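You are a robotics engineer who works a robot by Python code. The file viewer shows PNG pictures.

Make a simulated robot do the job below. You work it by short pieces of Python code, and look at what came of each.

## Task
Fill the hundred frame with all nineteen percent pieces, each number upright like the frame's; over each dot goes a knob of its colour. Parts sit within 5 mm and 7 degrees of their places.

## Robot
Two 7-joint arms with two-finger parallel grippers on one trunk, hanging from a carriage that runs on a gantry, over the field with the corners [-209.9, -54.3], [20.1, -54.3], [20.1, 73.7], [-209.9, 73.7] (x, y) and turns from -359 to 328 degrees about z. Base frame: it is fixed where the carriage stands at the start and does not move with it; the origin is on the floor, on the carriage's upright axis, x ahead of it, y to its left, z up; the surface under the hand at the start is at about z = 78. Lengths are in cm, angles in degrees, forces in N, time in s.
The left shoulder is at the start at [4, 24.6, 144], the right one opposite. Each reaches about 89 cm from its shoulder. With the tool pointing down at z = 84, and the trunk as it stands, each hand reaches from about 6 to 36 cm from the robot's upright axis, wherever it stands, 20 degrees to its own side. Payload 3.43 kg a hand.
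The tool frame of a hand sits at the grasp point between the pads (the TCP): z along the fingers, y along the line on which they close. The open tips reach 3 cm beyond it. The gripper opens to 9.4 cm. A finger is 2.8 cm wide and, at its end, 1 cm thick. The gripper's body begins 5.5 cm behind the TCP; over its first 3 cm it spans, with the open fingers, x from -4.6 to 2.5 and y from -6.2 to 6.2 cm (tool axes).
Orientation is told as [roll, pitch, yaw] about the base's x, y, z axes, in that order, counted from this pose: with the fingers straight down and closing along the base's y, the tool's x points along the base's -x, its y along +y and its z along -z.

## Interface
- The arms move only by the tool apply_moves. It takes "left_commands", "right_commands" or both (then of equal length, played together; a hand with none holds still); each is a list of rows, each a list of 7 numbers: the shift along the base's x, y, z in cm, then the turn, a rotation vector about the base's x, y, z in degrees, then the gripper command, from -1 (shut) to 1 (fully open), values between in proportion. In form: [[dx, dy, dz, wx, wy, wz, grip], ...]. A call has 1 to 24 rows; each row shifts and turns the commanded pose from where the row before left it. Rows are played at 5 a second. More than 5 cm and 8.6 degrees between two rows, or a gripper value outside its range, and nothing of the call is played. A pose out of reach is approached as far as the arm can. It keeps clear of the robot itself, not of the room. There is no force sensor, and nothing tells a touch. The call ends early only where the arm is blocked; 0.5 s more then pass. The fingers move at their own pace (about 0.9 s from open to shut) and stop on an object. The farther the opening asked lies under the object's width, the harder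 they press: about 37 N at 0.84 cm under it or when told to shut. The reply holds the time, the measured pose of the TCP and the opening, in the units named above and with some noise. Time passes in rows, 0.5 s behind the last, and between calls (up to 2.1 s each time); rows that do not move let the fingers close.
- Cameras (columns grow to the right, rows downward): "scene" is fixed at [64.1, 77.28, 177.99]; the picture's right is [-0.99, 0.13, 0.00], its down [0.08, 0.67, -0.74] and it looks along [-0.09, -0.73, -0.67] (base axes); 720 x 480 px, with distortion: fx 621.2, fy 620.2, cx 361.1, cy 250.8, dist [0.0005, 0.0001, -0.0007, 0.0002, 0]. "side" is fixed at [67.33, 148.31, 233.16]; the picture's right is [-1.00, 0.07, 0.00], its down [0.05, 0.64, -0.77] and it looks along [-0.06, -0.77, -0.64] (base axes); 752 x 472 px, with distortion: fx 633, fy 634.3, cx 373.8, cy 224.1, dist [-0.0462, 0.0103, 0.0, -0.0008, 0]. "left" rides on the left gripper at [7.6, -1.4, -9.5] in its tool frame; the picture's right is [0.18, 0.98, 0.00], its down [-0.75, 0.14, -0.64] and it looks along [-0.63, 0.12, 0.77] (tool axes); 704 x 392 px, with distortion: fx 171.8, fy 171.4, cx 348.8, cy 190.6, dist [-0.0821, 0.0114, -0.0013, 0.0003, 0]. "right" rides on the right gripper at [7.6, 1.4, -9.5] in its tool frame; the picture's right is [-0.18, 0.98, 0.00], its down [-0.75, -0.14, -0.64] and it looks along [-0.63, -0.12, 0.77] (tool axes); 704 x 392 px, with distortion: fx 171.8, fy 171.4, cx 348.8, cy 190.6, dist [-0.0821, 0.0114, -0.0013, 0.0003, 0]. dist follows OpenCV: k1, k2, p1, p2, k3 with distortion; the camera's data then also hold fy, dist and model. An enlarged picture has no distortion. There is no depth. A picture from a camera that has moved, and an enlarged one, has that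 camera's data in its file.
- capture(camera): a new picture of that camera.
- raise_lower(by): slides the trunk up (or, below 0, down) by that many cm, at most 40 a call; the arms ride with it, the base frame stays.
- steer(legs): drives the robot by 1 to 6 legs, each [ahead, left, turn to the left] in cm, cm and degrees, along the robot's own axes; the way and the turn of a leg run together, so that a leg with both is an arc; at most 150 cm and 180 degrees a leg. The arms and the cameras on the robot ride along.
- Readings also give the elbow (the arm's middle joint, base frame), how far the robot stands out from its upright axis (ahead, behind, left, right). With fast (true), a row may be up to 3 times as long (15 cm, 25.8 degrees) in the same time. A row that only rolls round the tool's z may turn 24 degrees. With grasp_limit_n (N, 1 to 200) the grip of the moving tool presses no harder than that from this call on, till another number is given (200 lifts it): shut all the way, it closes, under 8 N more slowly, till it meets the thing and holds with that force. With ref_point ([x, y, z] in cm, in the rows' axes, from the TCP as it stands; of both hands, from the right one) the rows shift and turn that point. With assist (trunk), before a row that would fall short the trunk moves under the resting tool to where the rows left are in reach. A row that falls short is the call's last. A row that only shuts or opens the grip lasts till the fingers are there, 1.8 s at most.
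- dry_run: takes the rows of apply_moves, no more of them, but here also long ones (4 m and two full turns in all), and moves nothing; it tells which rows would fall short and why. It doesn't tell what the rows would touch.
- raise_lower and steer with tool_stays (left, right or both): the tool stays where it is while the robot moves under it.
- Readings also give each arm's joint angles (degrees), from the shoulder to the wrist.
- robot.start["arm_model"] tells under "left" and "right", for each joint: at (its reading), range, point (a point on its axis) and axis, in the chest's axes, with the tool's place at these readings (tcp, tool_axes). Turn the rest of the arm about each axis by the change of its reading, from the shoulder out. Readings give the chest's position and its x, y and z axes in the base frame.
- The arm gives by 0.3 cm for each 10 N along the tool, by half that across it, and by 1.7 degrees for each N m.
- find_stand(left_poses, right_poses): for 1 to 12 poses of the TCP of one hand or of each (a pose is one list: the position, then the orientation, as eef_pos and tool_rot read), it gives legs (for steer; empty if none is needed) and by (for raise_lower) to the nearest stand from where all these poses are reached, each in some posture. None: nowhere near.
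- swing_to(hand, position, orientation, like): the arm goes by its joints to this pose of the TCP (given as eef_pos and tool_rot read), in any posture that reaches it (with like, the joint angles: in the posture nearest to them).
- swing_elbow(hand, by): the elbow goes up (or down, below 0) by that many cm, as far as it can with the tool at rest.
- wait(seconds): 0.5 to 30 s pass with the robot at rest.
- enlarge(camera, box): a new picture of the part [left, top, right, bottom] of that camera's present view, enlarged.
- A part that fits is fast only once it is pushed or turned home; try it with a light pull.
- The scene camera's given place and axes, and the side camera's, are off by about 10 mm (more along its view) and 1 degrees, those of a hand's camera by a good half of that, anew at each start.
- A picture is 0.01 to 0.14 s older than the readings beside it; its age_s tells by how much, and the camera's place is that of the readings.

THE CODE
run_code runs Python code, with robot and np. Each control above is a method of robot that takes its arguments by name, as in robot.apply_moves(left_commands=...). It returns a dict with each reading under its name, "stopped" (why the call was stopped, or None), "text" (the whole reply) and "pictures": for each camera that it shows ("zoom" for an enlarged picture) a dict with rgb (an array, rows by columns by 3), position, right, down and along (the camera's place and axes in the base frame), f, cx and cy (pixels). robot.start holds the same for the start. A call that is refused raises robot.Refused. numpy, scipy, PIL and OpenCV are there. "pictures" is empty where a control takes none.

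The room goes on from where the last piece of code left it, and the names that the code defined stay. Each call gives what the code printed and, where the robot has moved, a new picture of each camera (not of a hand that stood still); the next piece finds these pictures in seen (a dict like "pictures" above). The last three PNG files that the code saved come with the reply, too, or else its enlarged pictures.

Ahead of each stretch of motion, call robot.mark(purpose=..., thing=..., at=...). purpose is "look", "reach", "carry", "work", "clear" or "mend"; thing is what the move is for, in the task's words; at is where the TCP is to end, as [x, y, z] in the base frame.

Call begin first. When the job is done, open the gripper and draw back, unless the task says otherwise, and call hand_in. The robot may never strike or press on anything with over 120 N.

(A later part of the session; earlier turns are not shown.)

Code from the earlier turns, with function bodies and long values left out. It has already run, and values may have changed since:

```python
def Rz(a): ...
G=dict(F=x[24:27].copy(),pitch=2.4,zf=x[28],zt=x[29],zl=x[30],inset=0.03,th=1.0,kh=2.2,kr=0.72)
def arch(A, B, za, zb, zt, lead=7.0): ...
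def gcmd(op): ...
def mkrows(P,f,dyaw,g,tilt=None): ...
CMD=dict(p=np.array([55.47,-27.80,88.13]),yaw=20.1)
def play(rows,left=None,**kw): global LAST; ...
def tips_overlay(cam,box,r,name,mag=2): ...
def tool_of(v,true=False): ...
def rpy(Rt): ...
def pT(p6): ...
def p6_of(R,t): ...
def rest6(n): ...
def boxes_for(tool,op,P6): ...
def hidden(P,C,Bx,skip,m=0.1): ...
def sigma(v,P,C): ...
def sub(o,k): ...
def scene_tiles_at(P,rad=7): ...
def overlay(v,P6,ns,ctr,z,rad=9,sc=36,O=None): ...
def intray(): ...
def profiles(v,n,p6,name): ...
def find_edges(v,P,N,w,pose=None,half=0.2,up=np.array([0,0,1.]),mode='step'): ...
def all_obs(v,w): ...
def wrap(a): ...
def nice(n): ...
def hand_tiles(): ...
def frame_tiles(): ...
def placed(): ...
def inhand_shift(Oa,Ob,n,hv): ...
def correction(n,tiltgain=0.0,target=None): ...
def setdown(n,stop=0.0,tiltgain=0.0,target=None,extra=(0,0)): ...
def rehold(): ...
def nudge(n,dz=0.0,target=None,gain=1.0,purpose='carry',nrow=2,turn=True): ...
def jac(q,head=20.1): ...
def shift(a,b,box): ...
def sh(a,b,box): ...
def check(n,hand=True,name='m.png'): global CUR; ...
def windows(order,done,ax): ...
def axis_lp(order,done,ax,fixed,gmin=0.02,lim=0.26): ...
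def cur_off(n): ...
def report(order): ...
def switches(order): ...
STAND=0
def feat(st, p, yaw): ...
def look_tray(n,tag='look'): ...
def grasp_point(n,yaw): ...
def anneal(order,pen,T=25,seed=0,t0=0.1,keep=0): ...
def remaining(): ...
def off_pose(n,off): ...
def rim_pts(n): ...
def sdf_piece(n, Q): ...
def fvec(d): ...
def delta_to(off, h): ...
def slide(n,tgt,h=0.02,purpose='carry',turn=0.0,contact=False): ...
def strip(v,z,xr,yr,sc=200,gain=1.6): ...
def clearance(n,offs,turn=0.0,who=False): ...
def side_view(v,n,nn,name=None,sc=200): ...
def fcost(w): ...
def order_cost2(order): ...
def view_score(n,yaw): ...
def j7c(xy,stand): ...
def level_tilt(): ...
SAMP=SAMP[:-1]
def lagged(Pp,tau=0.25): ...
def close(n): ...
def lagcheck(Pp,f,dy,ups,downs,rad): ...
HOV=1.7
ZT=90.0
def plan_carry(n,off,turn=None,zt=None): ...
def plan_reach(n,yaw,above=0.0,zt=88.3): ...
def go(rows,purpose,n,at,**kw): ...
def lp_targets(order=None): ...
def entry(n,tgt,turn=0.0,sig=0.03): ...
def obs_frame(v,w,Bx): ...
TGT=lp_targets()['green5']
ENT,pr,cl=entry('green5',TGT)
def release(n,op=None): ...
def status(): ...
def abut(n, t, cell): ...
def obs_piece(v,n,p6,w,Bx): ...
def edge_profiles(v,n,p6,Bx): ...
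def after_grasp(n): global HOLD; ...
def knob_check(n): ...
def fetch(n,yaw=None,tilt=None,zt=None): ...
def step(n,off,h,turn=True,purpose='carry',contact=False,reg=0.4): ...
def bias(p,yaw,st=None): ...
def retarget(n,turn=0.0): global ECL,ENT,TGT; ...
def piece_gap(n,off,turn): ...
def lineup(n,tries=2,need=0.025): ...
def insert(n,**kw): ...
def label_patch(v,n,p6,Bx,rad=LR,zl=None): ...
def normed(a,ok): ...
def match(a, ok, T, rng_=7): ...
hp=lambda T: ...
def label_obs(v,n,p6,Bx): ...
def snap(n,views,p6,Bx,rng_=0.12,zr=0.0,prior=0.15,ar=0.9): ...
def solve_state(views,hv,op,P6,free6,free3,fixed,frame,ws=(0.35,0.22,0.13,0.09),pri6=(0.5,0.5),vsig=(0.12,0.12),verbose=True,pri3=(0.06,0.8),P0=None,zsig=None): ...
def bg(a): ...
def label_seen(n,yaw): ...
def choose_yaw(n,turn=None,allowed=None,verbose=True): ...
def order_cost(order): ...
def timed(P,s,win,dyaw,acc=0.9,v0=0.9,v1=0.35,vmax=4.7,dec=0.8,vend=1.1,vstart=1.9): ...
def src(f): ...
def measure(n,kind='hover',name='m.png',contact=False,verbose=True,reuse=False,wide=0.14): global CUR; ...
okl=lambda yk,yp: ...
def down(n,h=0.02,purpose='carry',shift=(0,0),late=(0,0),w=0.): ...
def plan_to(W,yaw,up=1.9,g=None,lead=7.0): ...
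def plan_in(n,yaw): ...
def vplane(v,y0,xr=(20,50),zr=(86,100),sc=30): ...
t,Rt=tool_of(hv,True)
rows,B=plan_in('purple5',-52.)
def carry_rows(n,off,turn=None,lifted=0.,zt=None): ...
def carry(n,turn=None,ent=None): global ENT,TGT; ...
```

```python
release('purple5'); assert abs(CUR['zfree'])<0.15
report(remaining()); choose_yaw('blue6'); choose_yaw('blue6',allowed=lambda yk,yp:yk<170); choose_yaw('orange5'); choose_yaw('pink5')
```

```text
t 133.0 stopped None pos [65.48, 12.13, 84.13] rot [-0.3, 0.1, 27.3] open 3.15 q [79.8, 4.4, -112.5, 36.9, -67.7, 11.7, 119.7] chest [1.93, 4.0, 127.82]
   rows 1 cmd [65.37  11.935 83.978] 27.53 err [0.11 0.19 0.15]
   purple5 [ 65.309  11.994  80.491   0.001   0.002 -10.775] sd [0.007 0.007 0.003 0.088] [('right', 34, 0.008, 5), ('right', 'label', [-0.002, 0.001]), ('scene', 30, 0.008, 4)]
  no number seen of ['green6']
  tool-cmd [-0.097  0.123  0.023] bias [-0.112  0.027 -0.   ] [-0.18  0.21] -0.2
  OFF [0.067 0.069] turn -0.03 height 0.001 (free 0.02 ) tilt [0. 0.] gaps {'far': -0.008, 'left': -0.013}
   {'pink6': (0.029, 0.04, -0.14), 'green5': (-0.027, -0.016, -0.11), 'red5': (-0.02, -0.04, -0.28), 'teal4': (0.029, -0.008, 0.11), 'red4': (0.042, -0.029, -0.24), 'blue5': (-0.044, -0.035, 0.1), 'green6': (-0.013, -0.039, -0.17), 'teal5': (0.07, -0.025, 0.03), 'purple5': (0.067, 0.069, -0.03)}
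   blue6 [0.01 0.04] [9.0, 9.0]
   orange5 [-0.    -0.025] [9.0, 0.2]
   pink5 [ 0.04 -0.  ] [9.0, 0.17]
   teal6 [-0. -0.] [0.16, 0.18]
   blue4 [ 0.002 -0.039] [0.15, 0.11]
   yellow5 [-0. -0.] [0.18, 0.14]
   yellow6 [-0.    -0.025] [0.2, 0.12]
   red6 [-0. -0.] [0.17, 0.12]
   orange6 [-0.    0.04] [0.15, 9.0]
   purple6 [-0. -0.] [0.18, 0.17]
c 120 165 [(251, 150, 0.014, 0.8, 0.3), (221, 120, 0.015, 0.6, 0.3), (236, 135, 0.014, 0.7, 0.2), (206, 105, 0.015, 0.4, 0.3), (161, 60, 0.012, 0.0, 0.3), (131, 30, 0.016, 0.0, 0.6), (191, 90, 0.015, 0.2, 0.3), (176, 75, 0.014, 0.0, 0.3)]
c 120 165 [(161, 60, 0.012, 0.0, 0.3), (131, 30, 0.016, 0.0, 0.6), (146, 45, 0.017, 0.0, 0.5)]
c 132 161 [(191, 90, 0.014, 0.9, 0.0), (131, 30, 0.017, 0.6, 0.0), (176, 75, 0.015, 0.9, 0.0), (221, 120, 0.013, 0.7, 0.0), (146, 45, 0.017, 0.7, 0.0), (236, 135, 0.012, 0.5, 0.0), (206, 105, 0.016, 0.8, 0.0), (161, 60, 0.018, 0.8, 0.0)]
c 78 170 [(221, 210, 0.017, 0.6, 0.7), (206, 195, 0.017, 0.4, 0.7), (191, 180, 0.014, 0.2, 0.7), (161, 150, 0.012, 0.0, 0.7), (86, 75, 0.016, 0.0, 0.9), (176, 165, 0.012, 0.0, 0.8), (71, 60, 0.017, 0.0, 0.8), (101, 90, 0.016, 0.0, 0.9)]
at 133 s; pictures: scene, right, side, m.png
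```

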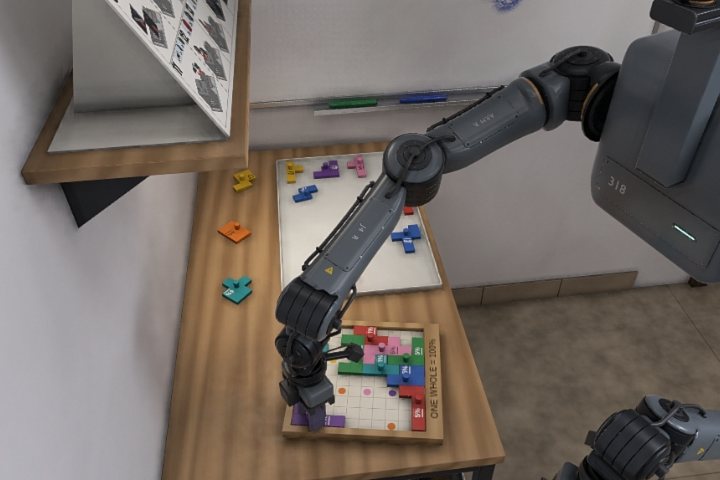

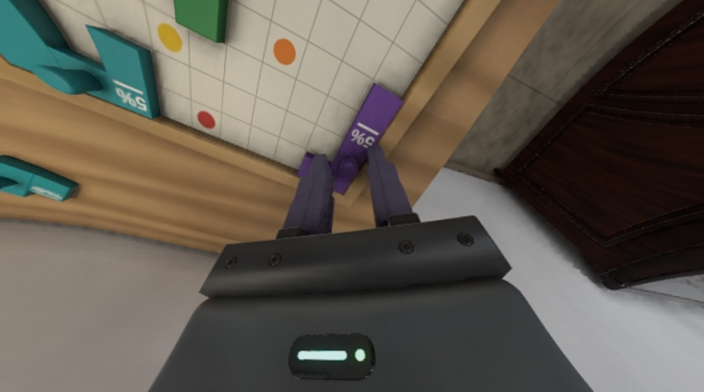

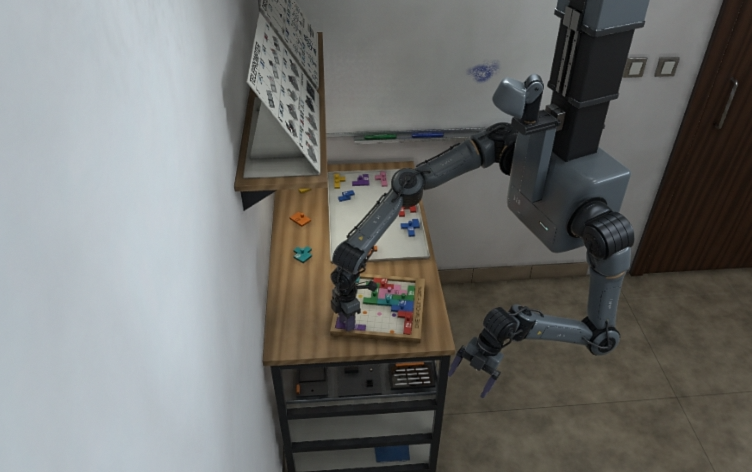

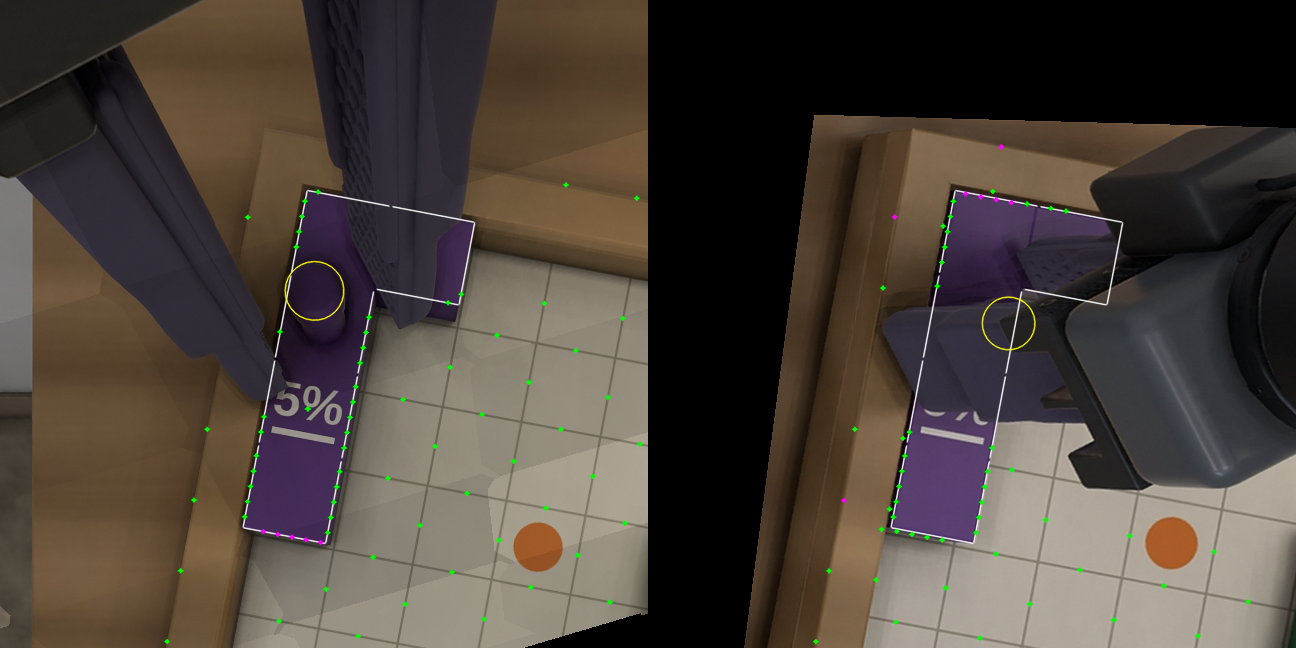

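```python
for yw in (161,155,150,146):
    rows,B=plan_reach('blue6',yw)
    if len(rows)<=24: break
fetch('blue6',yaw=yw)
```

```text
rows 24 lag [0.12 0.18]
rows 24 lag [0.12 0.18]
yaw 161
t 138.2 stopped None pos [38.97, -38.04, 82.82] rot [0.1, 0.0, 160.4] open 3.15 q [89.2, 104.6, -127.9, 115.6, -54.1, -15.6, -44.4] chest [1.97, 3.94, 128.06]
   rows 24 cmd [ 39.025 -38.128  82.863] 161.0 err [-0.05  0.09 -0.04]
  knob in the tool [ 0.086 -0.029  3.264] edge points 24
t 139.6 stopped None pos [39.0, -37.98, 82.78] rot [0.1, -0.1, 161.0] open 1.23 q [89.1, 104.5, -127.8, 115.7, -54.1, -15.7, -44.8] chest [1.97, 3.94, 128.06]
   rows 1 cmd [ 39.025 -38.128  82.863] 161.0 err [-0.02  0.15 -0.08]
   blue6 [ 38.97  -37.984  79.495  -0.006   0.013  90.058] sd [0.005 0.007 0.003 0.087] [('right', 29, 0.008, 0), ('scene', 52, 0.007, 3), ('scene', 'label', [0.007, 0.003])]
  moved by grasp [0.011 0.09  0.026] in hand [ 0.064 -0.052  3.326] tool-cmd [-0.131  0.122 -0.041] [0.098 0.022] -0.03 ref pts 66
at 140 s; pictures: scene, right, side, g.png
```

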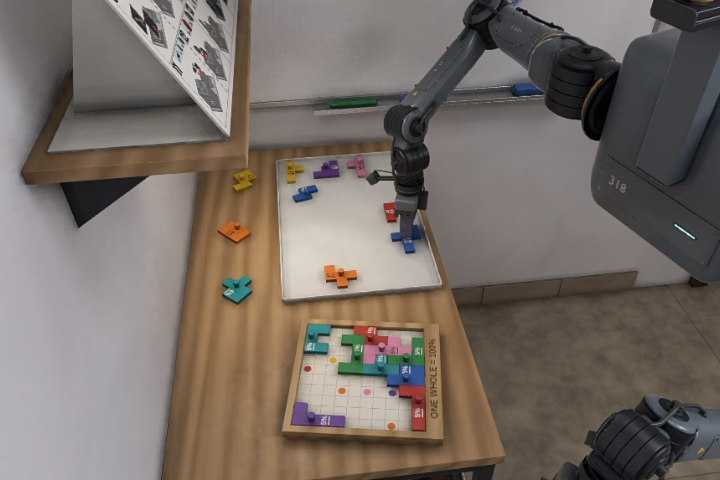

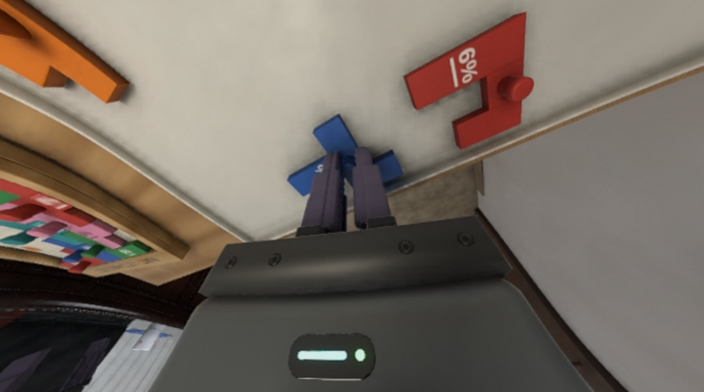

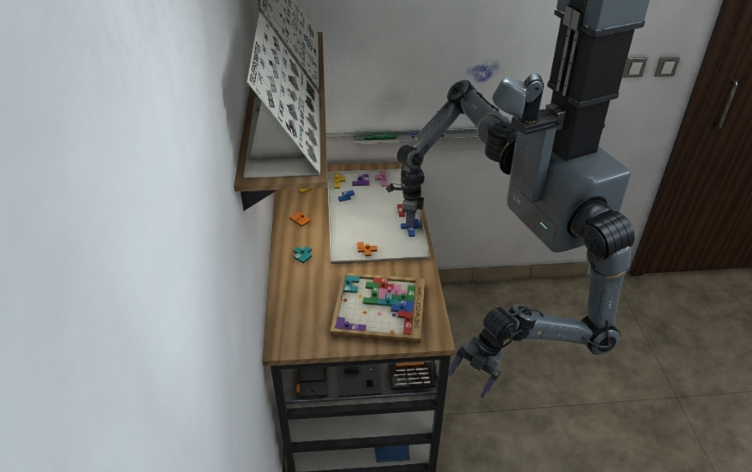

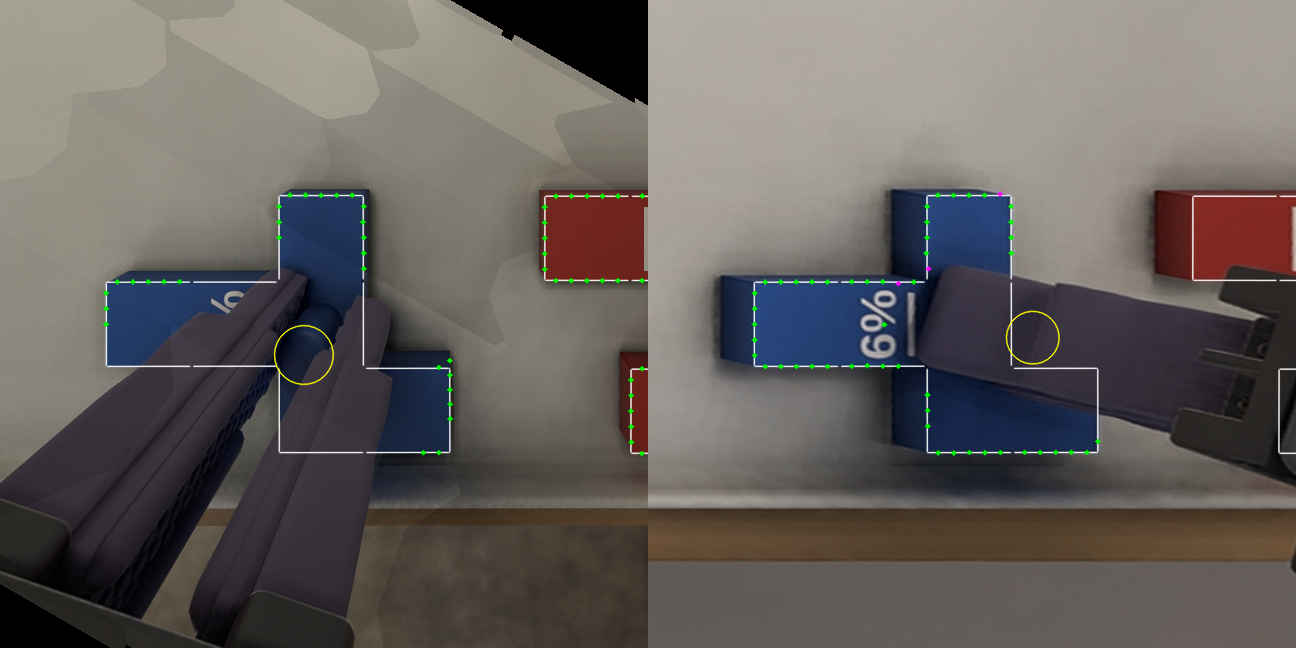

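```python
carry('blue6',ent=(-0.05,-0.12))
```

```text
rows 21 lag [0.   0.08 0.27]
t 144.2 stopped None pos [57.74, 10.9, 85.57] rot [0.1, 0.2, 60.0] open 1.23 q [83.0, 17.7, -108.9, 71.0, -68.1, 0.4, 104.6] chest [2.01, 3.99, 127.9]
   rows 21 cmd [57.774 10.862 85.522] 60.2 err [-0.03  0.04  0.05]
   blue6 [ 57.525  10.868  82.156  -0.208   0.055 -10.813] sd [0.006 0.007 0.008 0.095] [('right', 29, 0.006, 1), ('scene', 40, 0.006, 6), ('scene', 'label', [-0.003, 0.008])]
  no number seen of ['teal4', 'red4', 'green6']
  slip in hand [-0.016  0.006 -0.004 -0.061 -0.099  0.102]
  tool-cmd [-0.233  0.089 -0.035] bias [-0.144  0.031 -0.005] [0.14 0.24] -0.2
  OFF [-0.169 -0.088] turn -0.07 height 1.665 (free 1.67 ) tilt [-0.21  0.06] gaps {'left': 0.144, 'purple5': 0.223}
target [0.01 0.03] entry [ 0.01 -0.02] p 0.996 clear 0.08
at 144 s; pictures: scene, right, side, m.png
```

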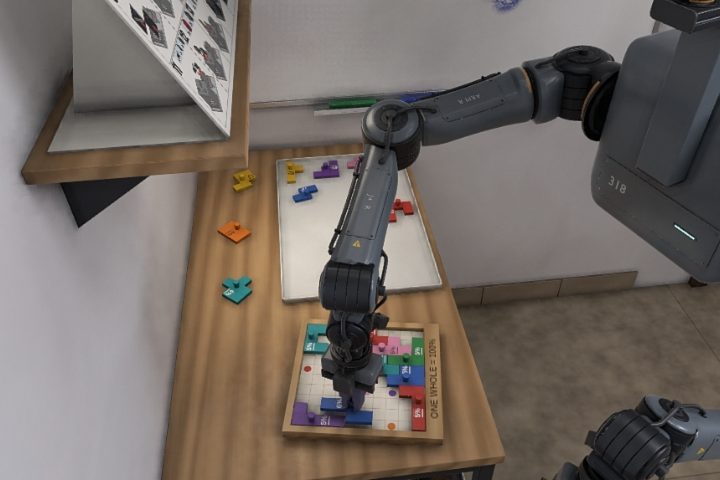

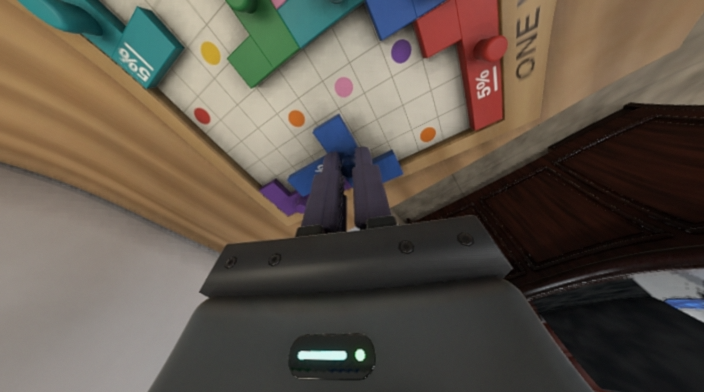

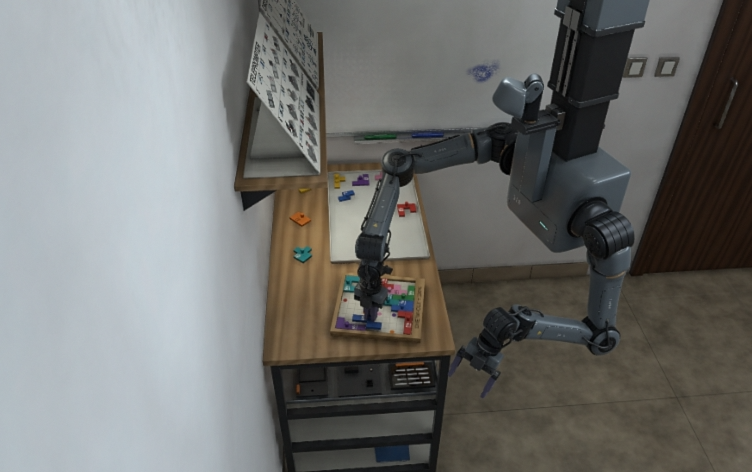

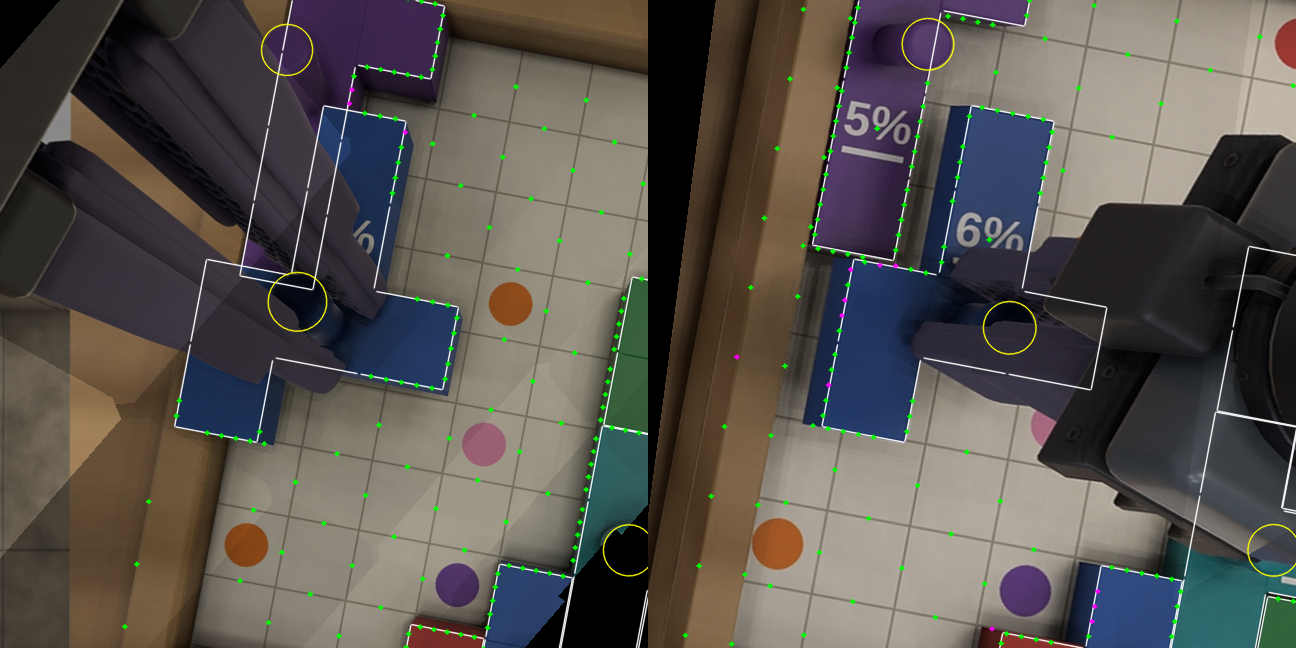

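```python
down('blue6',shift=(0.125,0.02),late=(0.0,0.125))
```

```text
t 145.6 stopped None pos [57.87, 11.04, 83.88] rot [0.1, 0.2, 60.0] open 1.23 q [81.4, 16.6, -109.4, 68.3, -66.8, 0.2, 103.3] chest [2.01, 4.0, 127.9]
   rows 5 cmd [57.923 10.982 83.877] 60.2 err [-0.05  0.06  0.  ]
   blue6 [ 57.705  10.961  80.523  -0.119   0.03  -10.852] sd [0.006 0.007 0.009 0.089] [('right', 29, 0.006, 0), ('scene', 32, 0.004, 0)]
  no number seen of ['teal4', 'red4', 'green6']
  slip in hand [-0.01  -0.018  0.01   0.098 -0.012 -0.024]
  tool-cmd [-0.196  0.081 -0.032] bias [-0.181  0.038 -0.005] [0.12 0.23] -0.21
  OFF [-0.01   0.038] turn -0.1 height 0.032 (free 0.02 ) tilt [-0.12  0.03] gaps {'left': 0.016, 'purple5': 0.094}
at 146 s; pictures: scene, right, side, m.png
```

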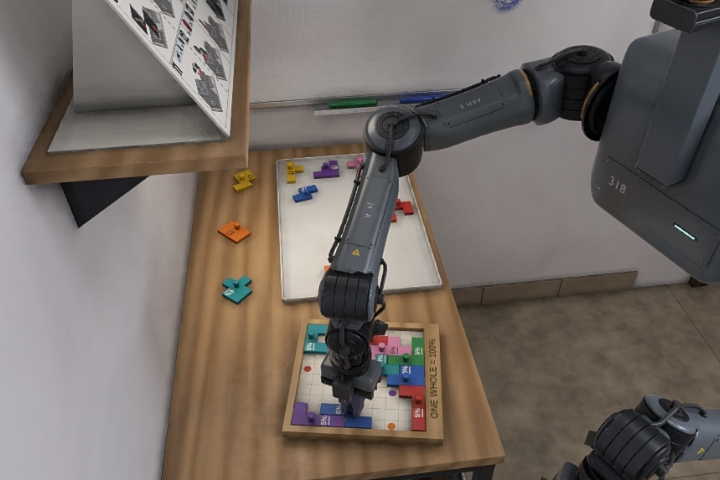

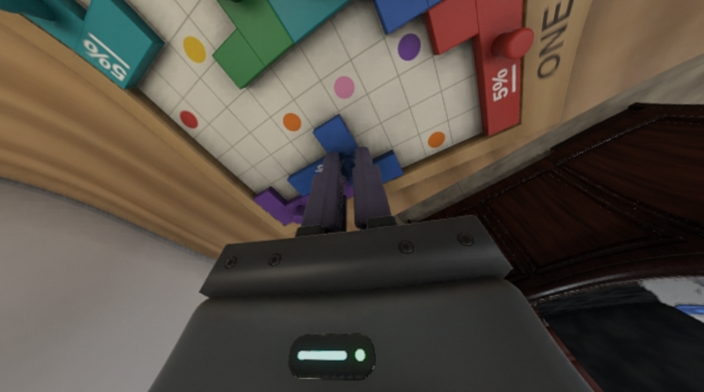

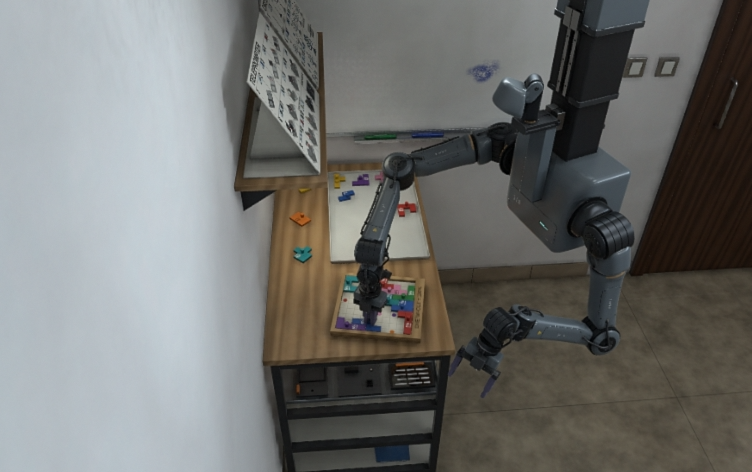

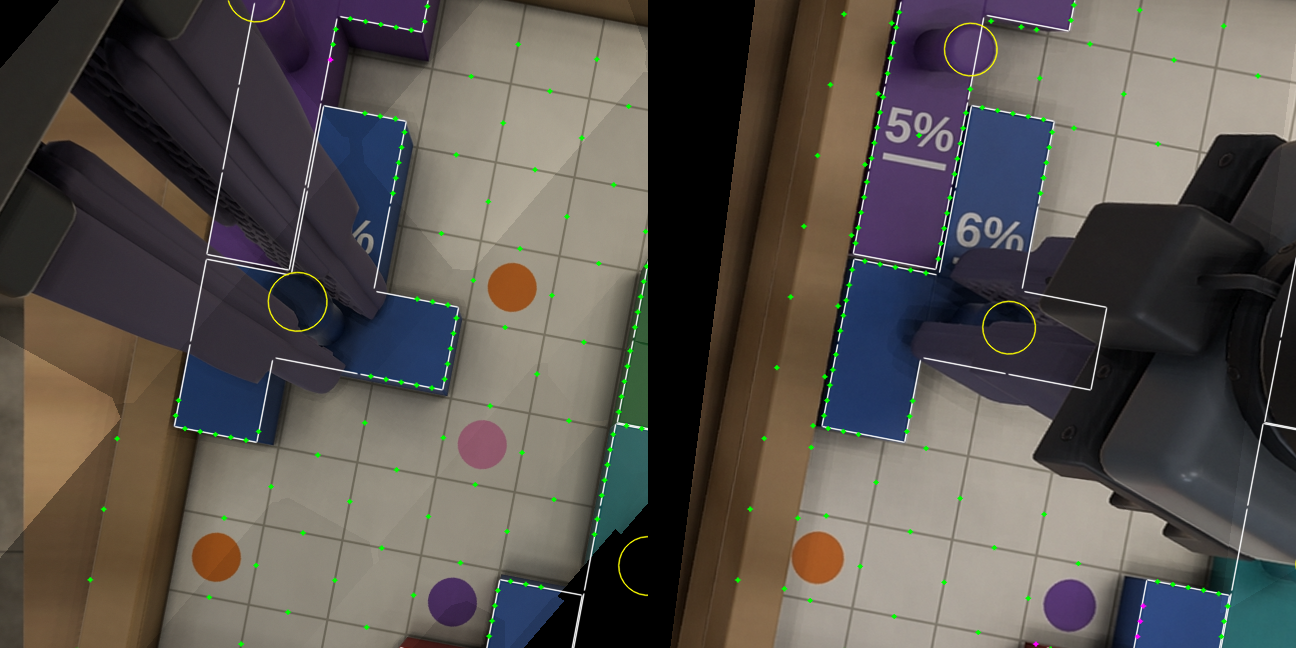

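```python
release('blue6'); assert abs(CUR['zfree'])<0.15
report(remaining()); choose_yaw('orange5')
fetch('orange5',yaw=176)
```

```text
t 146.4 stopped None pos [57.86, 11.05, 83.88] rot [0.1, 0.2, 60.0] open 3.14 q [81.4, 16.6, -109.4, 68.3, -66.8, 0.2, 103.3] chest [2.01, 4.0, 127.9]
   rows 1 cmd [57.923 10.982 83.877] 60.2 err [-0.06  0.07  0.  ]
   blue6 [ 57.713  10.978  80.491   0.004  -0.    -10.863] sd [0.006 0.008 0.003 0.1  ] [('right', 26, 0.011, 0), ('scene', 30, 0.007, 0)]
  no number seen of ['teal4', 'red4', 'green6']
  tool-cmd [-0.2    0.091 -0.038] bias [-0.181  0.038 -0.005] [0.14 0.24] -0.21
  OFF [-0.007  0.058] turn -0.11 height 0.0 (free 0.02 ) tilt [ 0. -0.] gaps {'left': -0.004, 'purple5': 0.08}
   {'pink6': (0.03, 0.046, -0.07), 'green5': (-0.026, -0.014, -0.09), 'red5': (-0.017, -0.039, -0.22), 'teal4': (0.03, -0.006, 0.12), 'red4': (0.044, -0.027, -0.23), 'blue5': (-0.04, -0.038, 0.03), 'green6': (-0.011, -0.036, -0.16), 'blue6': (-0.007, 0.058, -0.11), 'teal5': (0.068, -0.023, -0.05), 'purple5': (0.071, 0.071, -0.04)}
   orange5 [-0.007 -0.023] [9.0, 0.21]
   pink5 [ 0.033 -0.   ] [9.0, 0.18]
   teal6 [-0. -0.] [0.18, 0.2]
   blue4 [ 0.004 -0.036] [0.14, 0.11]
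   yellow5 [-0. -0.] [0.18, 0.14]
   yellow6 [-0.007 -0.023] [0.2, 0.12]
   red6 [-0. -0.] [0.18, 0.12]
   orange6 [-0.    0.04] [0.13, 9.0]
   purple6 [-0. -0.] [0.17, 0.17]
c 132 161 [(191, 90, 0.014, 0.9, 0.0), (131, 30, 0.017, 0.6, 0.0), (176, 75, 0.015, 0.9, 0.0), (221, 120, 0.013, 0.7, 0.0), (146, 45, 0.017, 0.7, 0.0), (236, 135, 0.012, 0.5, 0.0), (206, 105, 0.016, 0.8, 0.0), (161, 60, 0.018, 0.8, 0.0)]
rows 21 lag [0.11 0.17]
yaw 176
t 151.0 stopped None pos [56.04, -25.86, 82.75] rot [-0.2, 0.0, 175.7] open 3.14 q [90.2, 68.5, -125.4, 95.3, -54.7, -2.9, -39.7] chest [2.06, 4.04, 127.92]
   rows 21 cmd [ 56.244 -26.07   82.886] 176.0 err [-0.2   0.21 -0.14]
  knob in the tool [ 0.135 -0.019  3.324] edge points 36
t 152.3 stopped None pos [56.05, -25.86, 82.76] rot [-0.2, 0.1, 175.7] open 1.26 q [90.2, 68.5, -125.4, 95.4, -54.7, -3.0, -39.7] chest [2.06, 4.04, 127.92]
   rows 1 cmd [ 56.244 -26.07   82.886] 176.0 err [-0.19  0.21 -0.13]
   orange5 [ 56.161 -25.964  79.496   0.01   -0.017  89.831] sd [0.006 0.007 0.003 0.116] [('right', 27, 0.004, 0), ('right', 'label', [-0.003, 0.005]), ('scene', 45, 0.007, 5), ('scene', 'label', [-0.001, 0.002])]
  moved by grasp [ 0.003  0.023 -0.139] in hand [ 0.138 -0.044  3.298] tool-cmd [-0.226  0.064 -0.092] [-0.151  0.015] -0.31 ref pts 23
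at 152 s; pictures: scene, right, side, m.png, g.png
```

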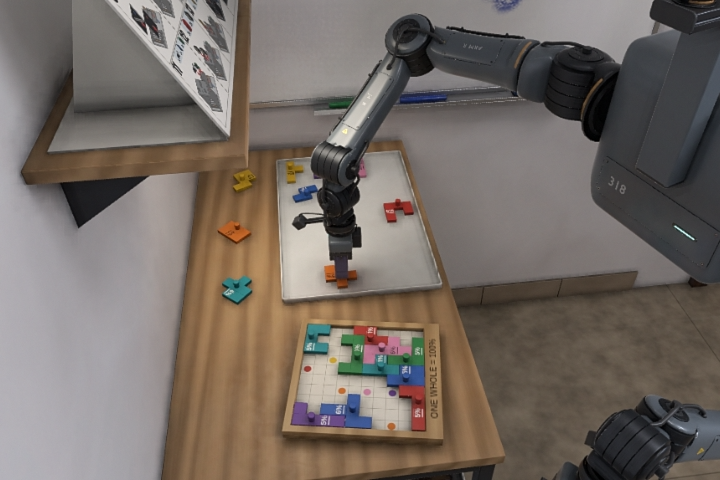

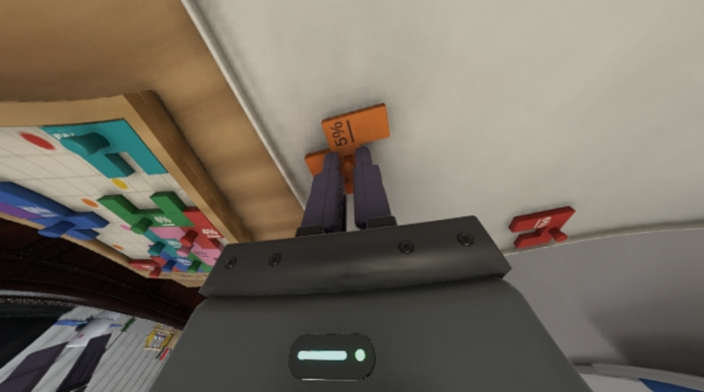

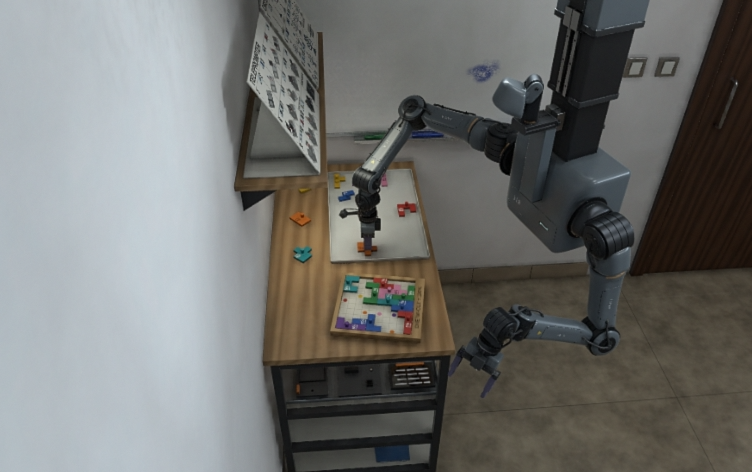

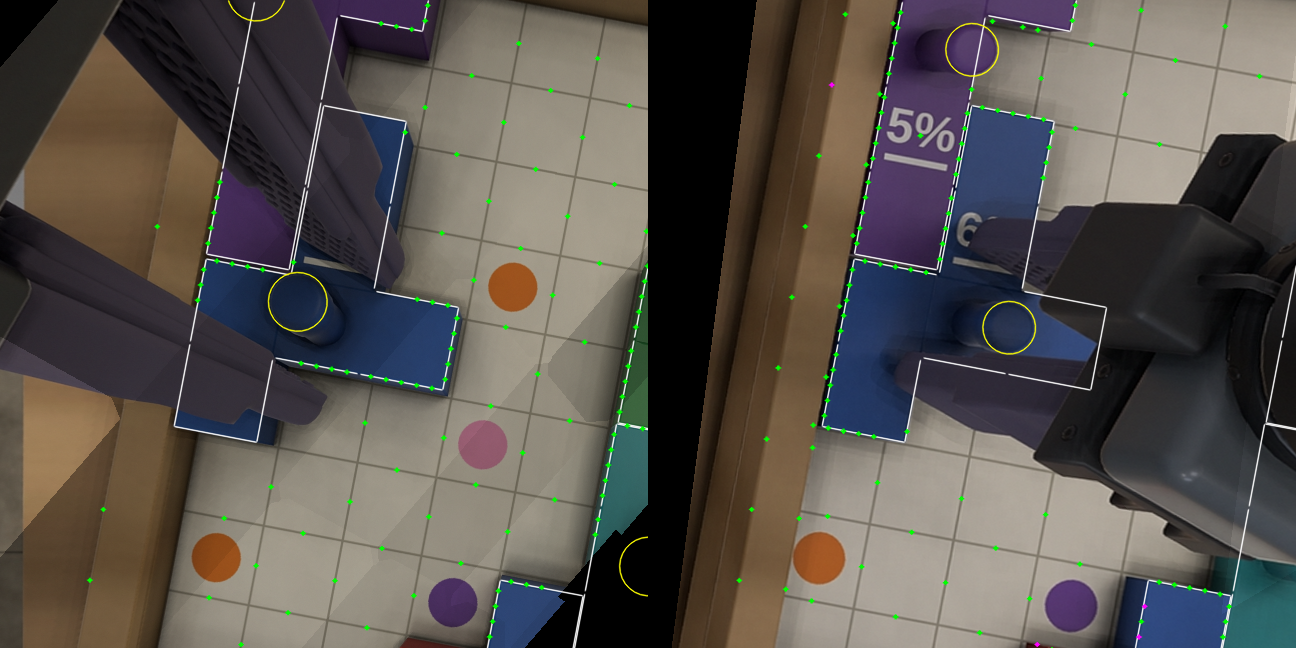

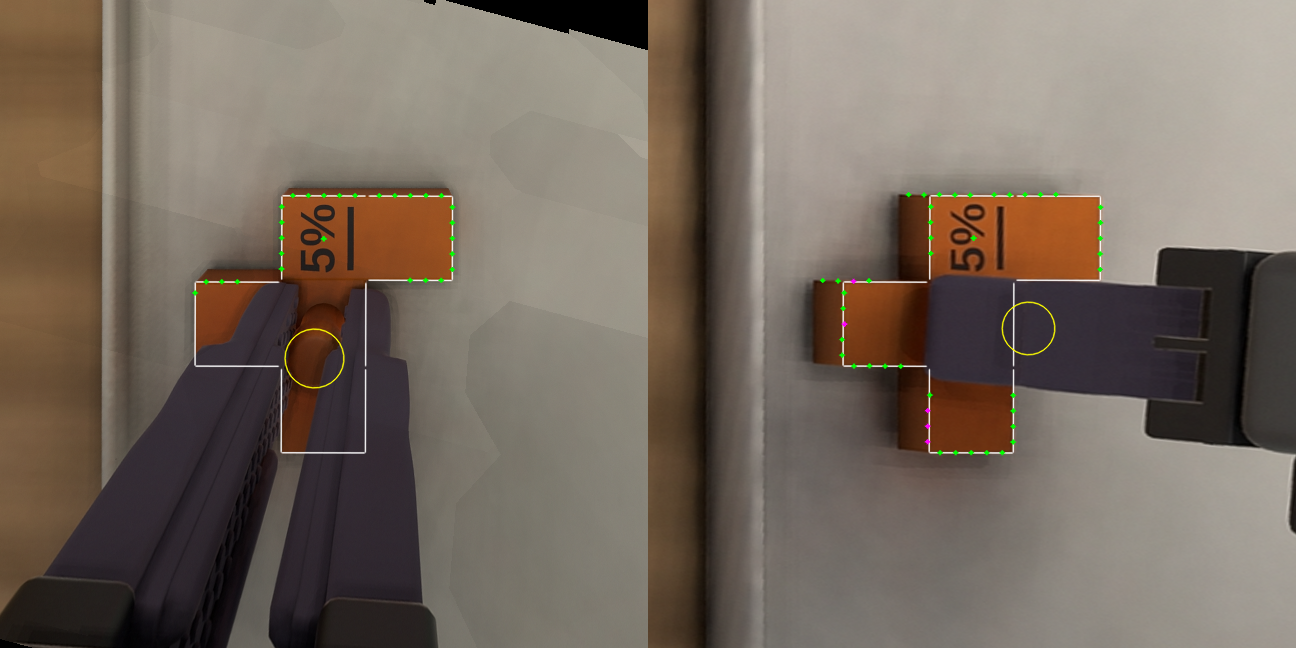

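```python
carry('orange5',ent=(0.11,0.0))
```

```text
rows 19 lag [0.   0.1  0.27]
t 156.5 stopped None pos [59.44, 5.95, 85.32] rot [0.0, -0.2, 75.4] open 1.26 q [80.4, 25.8, -103.6, 73.9, -70.4, -3.5, 83.3] chest [2.06, 4.04, 127.93]
   rows 19 cmd [59.437  5.853 85.495] 75.42 err [ 0.    0.1  -0.18]
   orange5 [ 59.248   5.774  82.09    0.131   0.095 -10.579] sd [0.006 0.008 0.01  0.119] [('right', 27, 0.006, 0), ('right', 'label', [-0.003, 0.007]), ('scene', 28, 0.012, 8)]
  slip in hand [-0.003 -0.01   0.005  0.014 -0.103 -0.086]
  tool-cmd [-0.191  0.07  -0.112] bias [-0.172  0.031 -0.007] [ 0.08 -0.08] -0.06
  OFF [0.07 0.03] turn 0.18 height 1.6 (free 1.61 ) tilt [0.13 0.1 ] gaps {'teal4': 0.136, 'green6': 0.106, 'blue6': 0.081}
target [-0.009 -0.027] entry [0.01 0.  ] p 0.991 clear 0.069
at 157 s; pictures: scene, right, side, m.png
```

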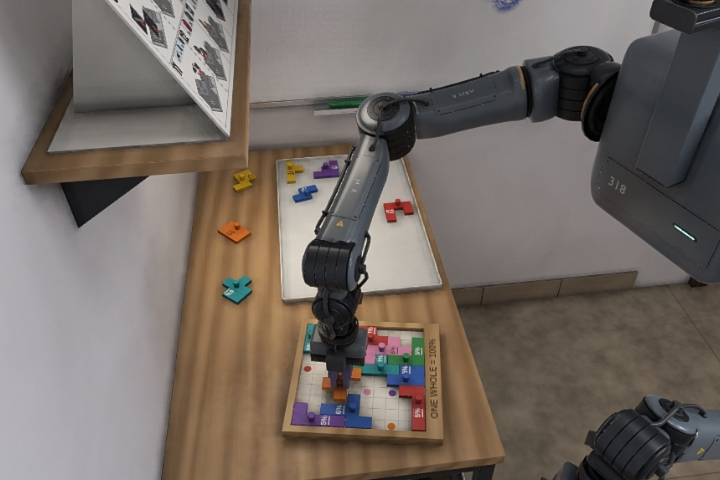

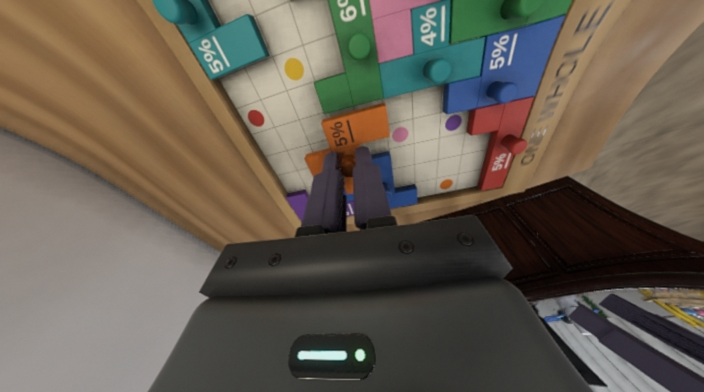

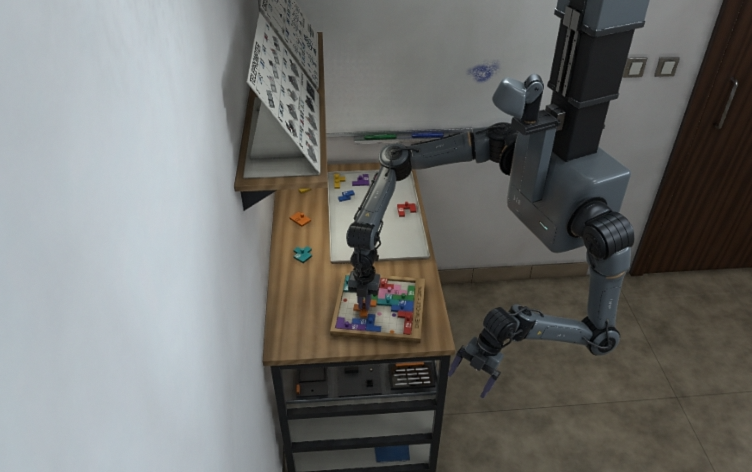

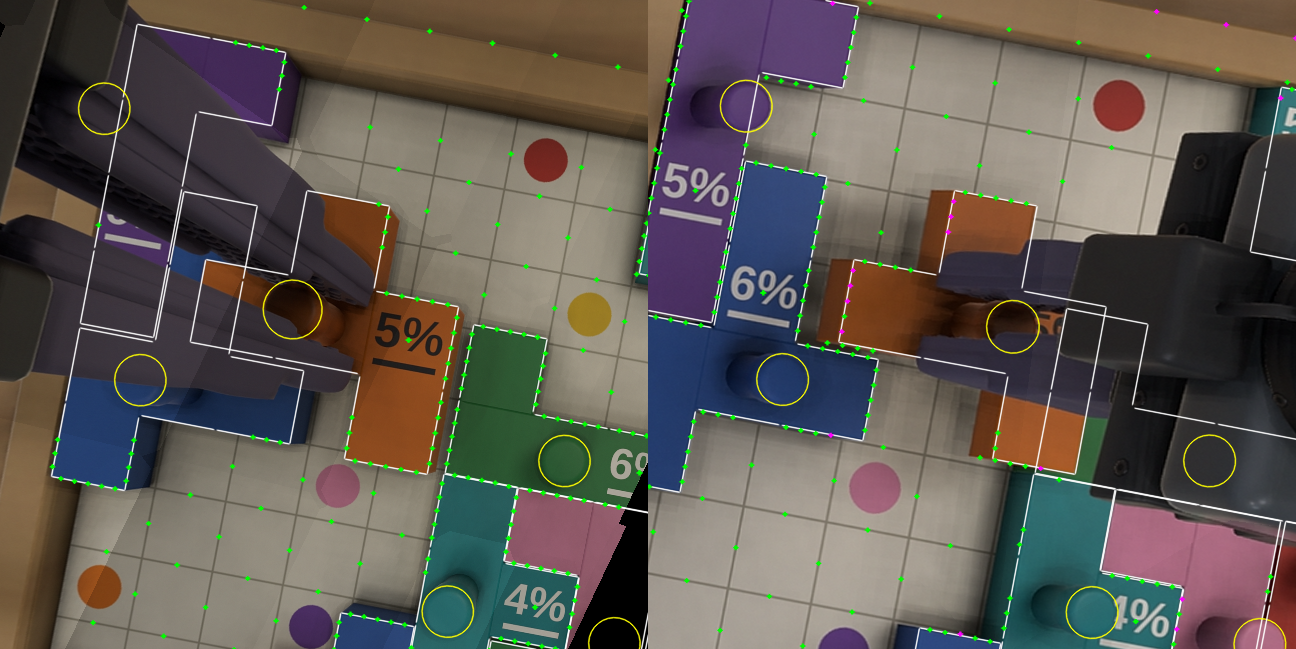

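```python
down('orange5',h=0.0,shift=(-0.01,-0.02),late=(-0.095,-0.03)); status()
```

```text
t 158.1 stopped None pos [59.24, 5.86, 83.9] rot [0.0, -0.3, 75.4] open 1.26 q [78.9, 25.2, -104.0, 72.4, -69.0, -4.0, 82.4] chest [2.06, 4.05, 127.93]
   rows 5 cmd [59.325  5.824 83.896] 75.42 err [-0.08  0.04  0.  ]
   orange5 [ 59.182   5.729  80.595   0.152   0.083 -10.412] sd [0.006 0.008 0.011 0.125] [('right', 17, 0.002, 0), ('right', 'label', [-0.003, 0.002]), ('scene', 18, 0.007, 3)]
  no number seen of ['red4', 'green6']
  slip in hand [-0.007  0.006 -0.001 -0.021  0.013  0.15 ]
  tool-cmd [-0.14   0.046 -0.007] bias [-0.159  0.029 -0.049] [ 0.07 -0.13] -0.04
  OFF [ 0.015 -0.027] turn 0.34 height 0.104 (free 0.1 ) tilt [0.15 0.08] gaps {'teal4': 0.07, 'green6': 0.039, 'blue6': 0.063}
   {'pink6': (0.029, 0.045, -0.04), 'green5': (-0.027, -0.017, -0.06), 'red5': (-0.015, -0.044, -0.14), 'teal4': (0.031, -0.004, 0.23), 'red4': (0.043, -0.03, -0.21), 'blue5': (-0.041, -0.038, 0.07), 'green6': (-0.016, -0.03, -0.14), 'blue6': (-0.009, 0.057, -0.06), 'teal5': (0.067, -0.027, 0.04), 'purple5': (0.07, 0.069, 0.01)}
at 158 s; pictures: scene, right, side, m.png
```

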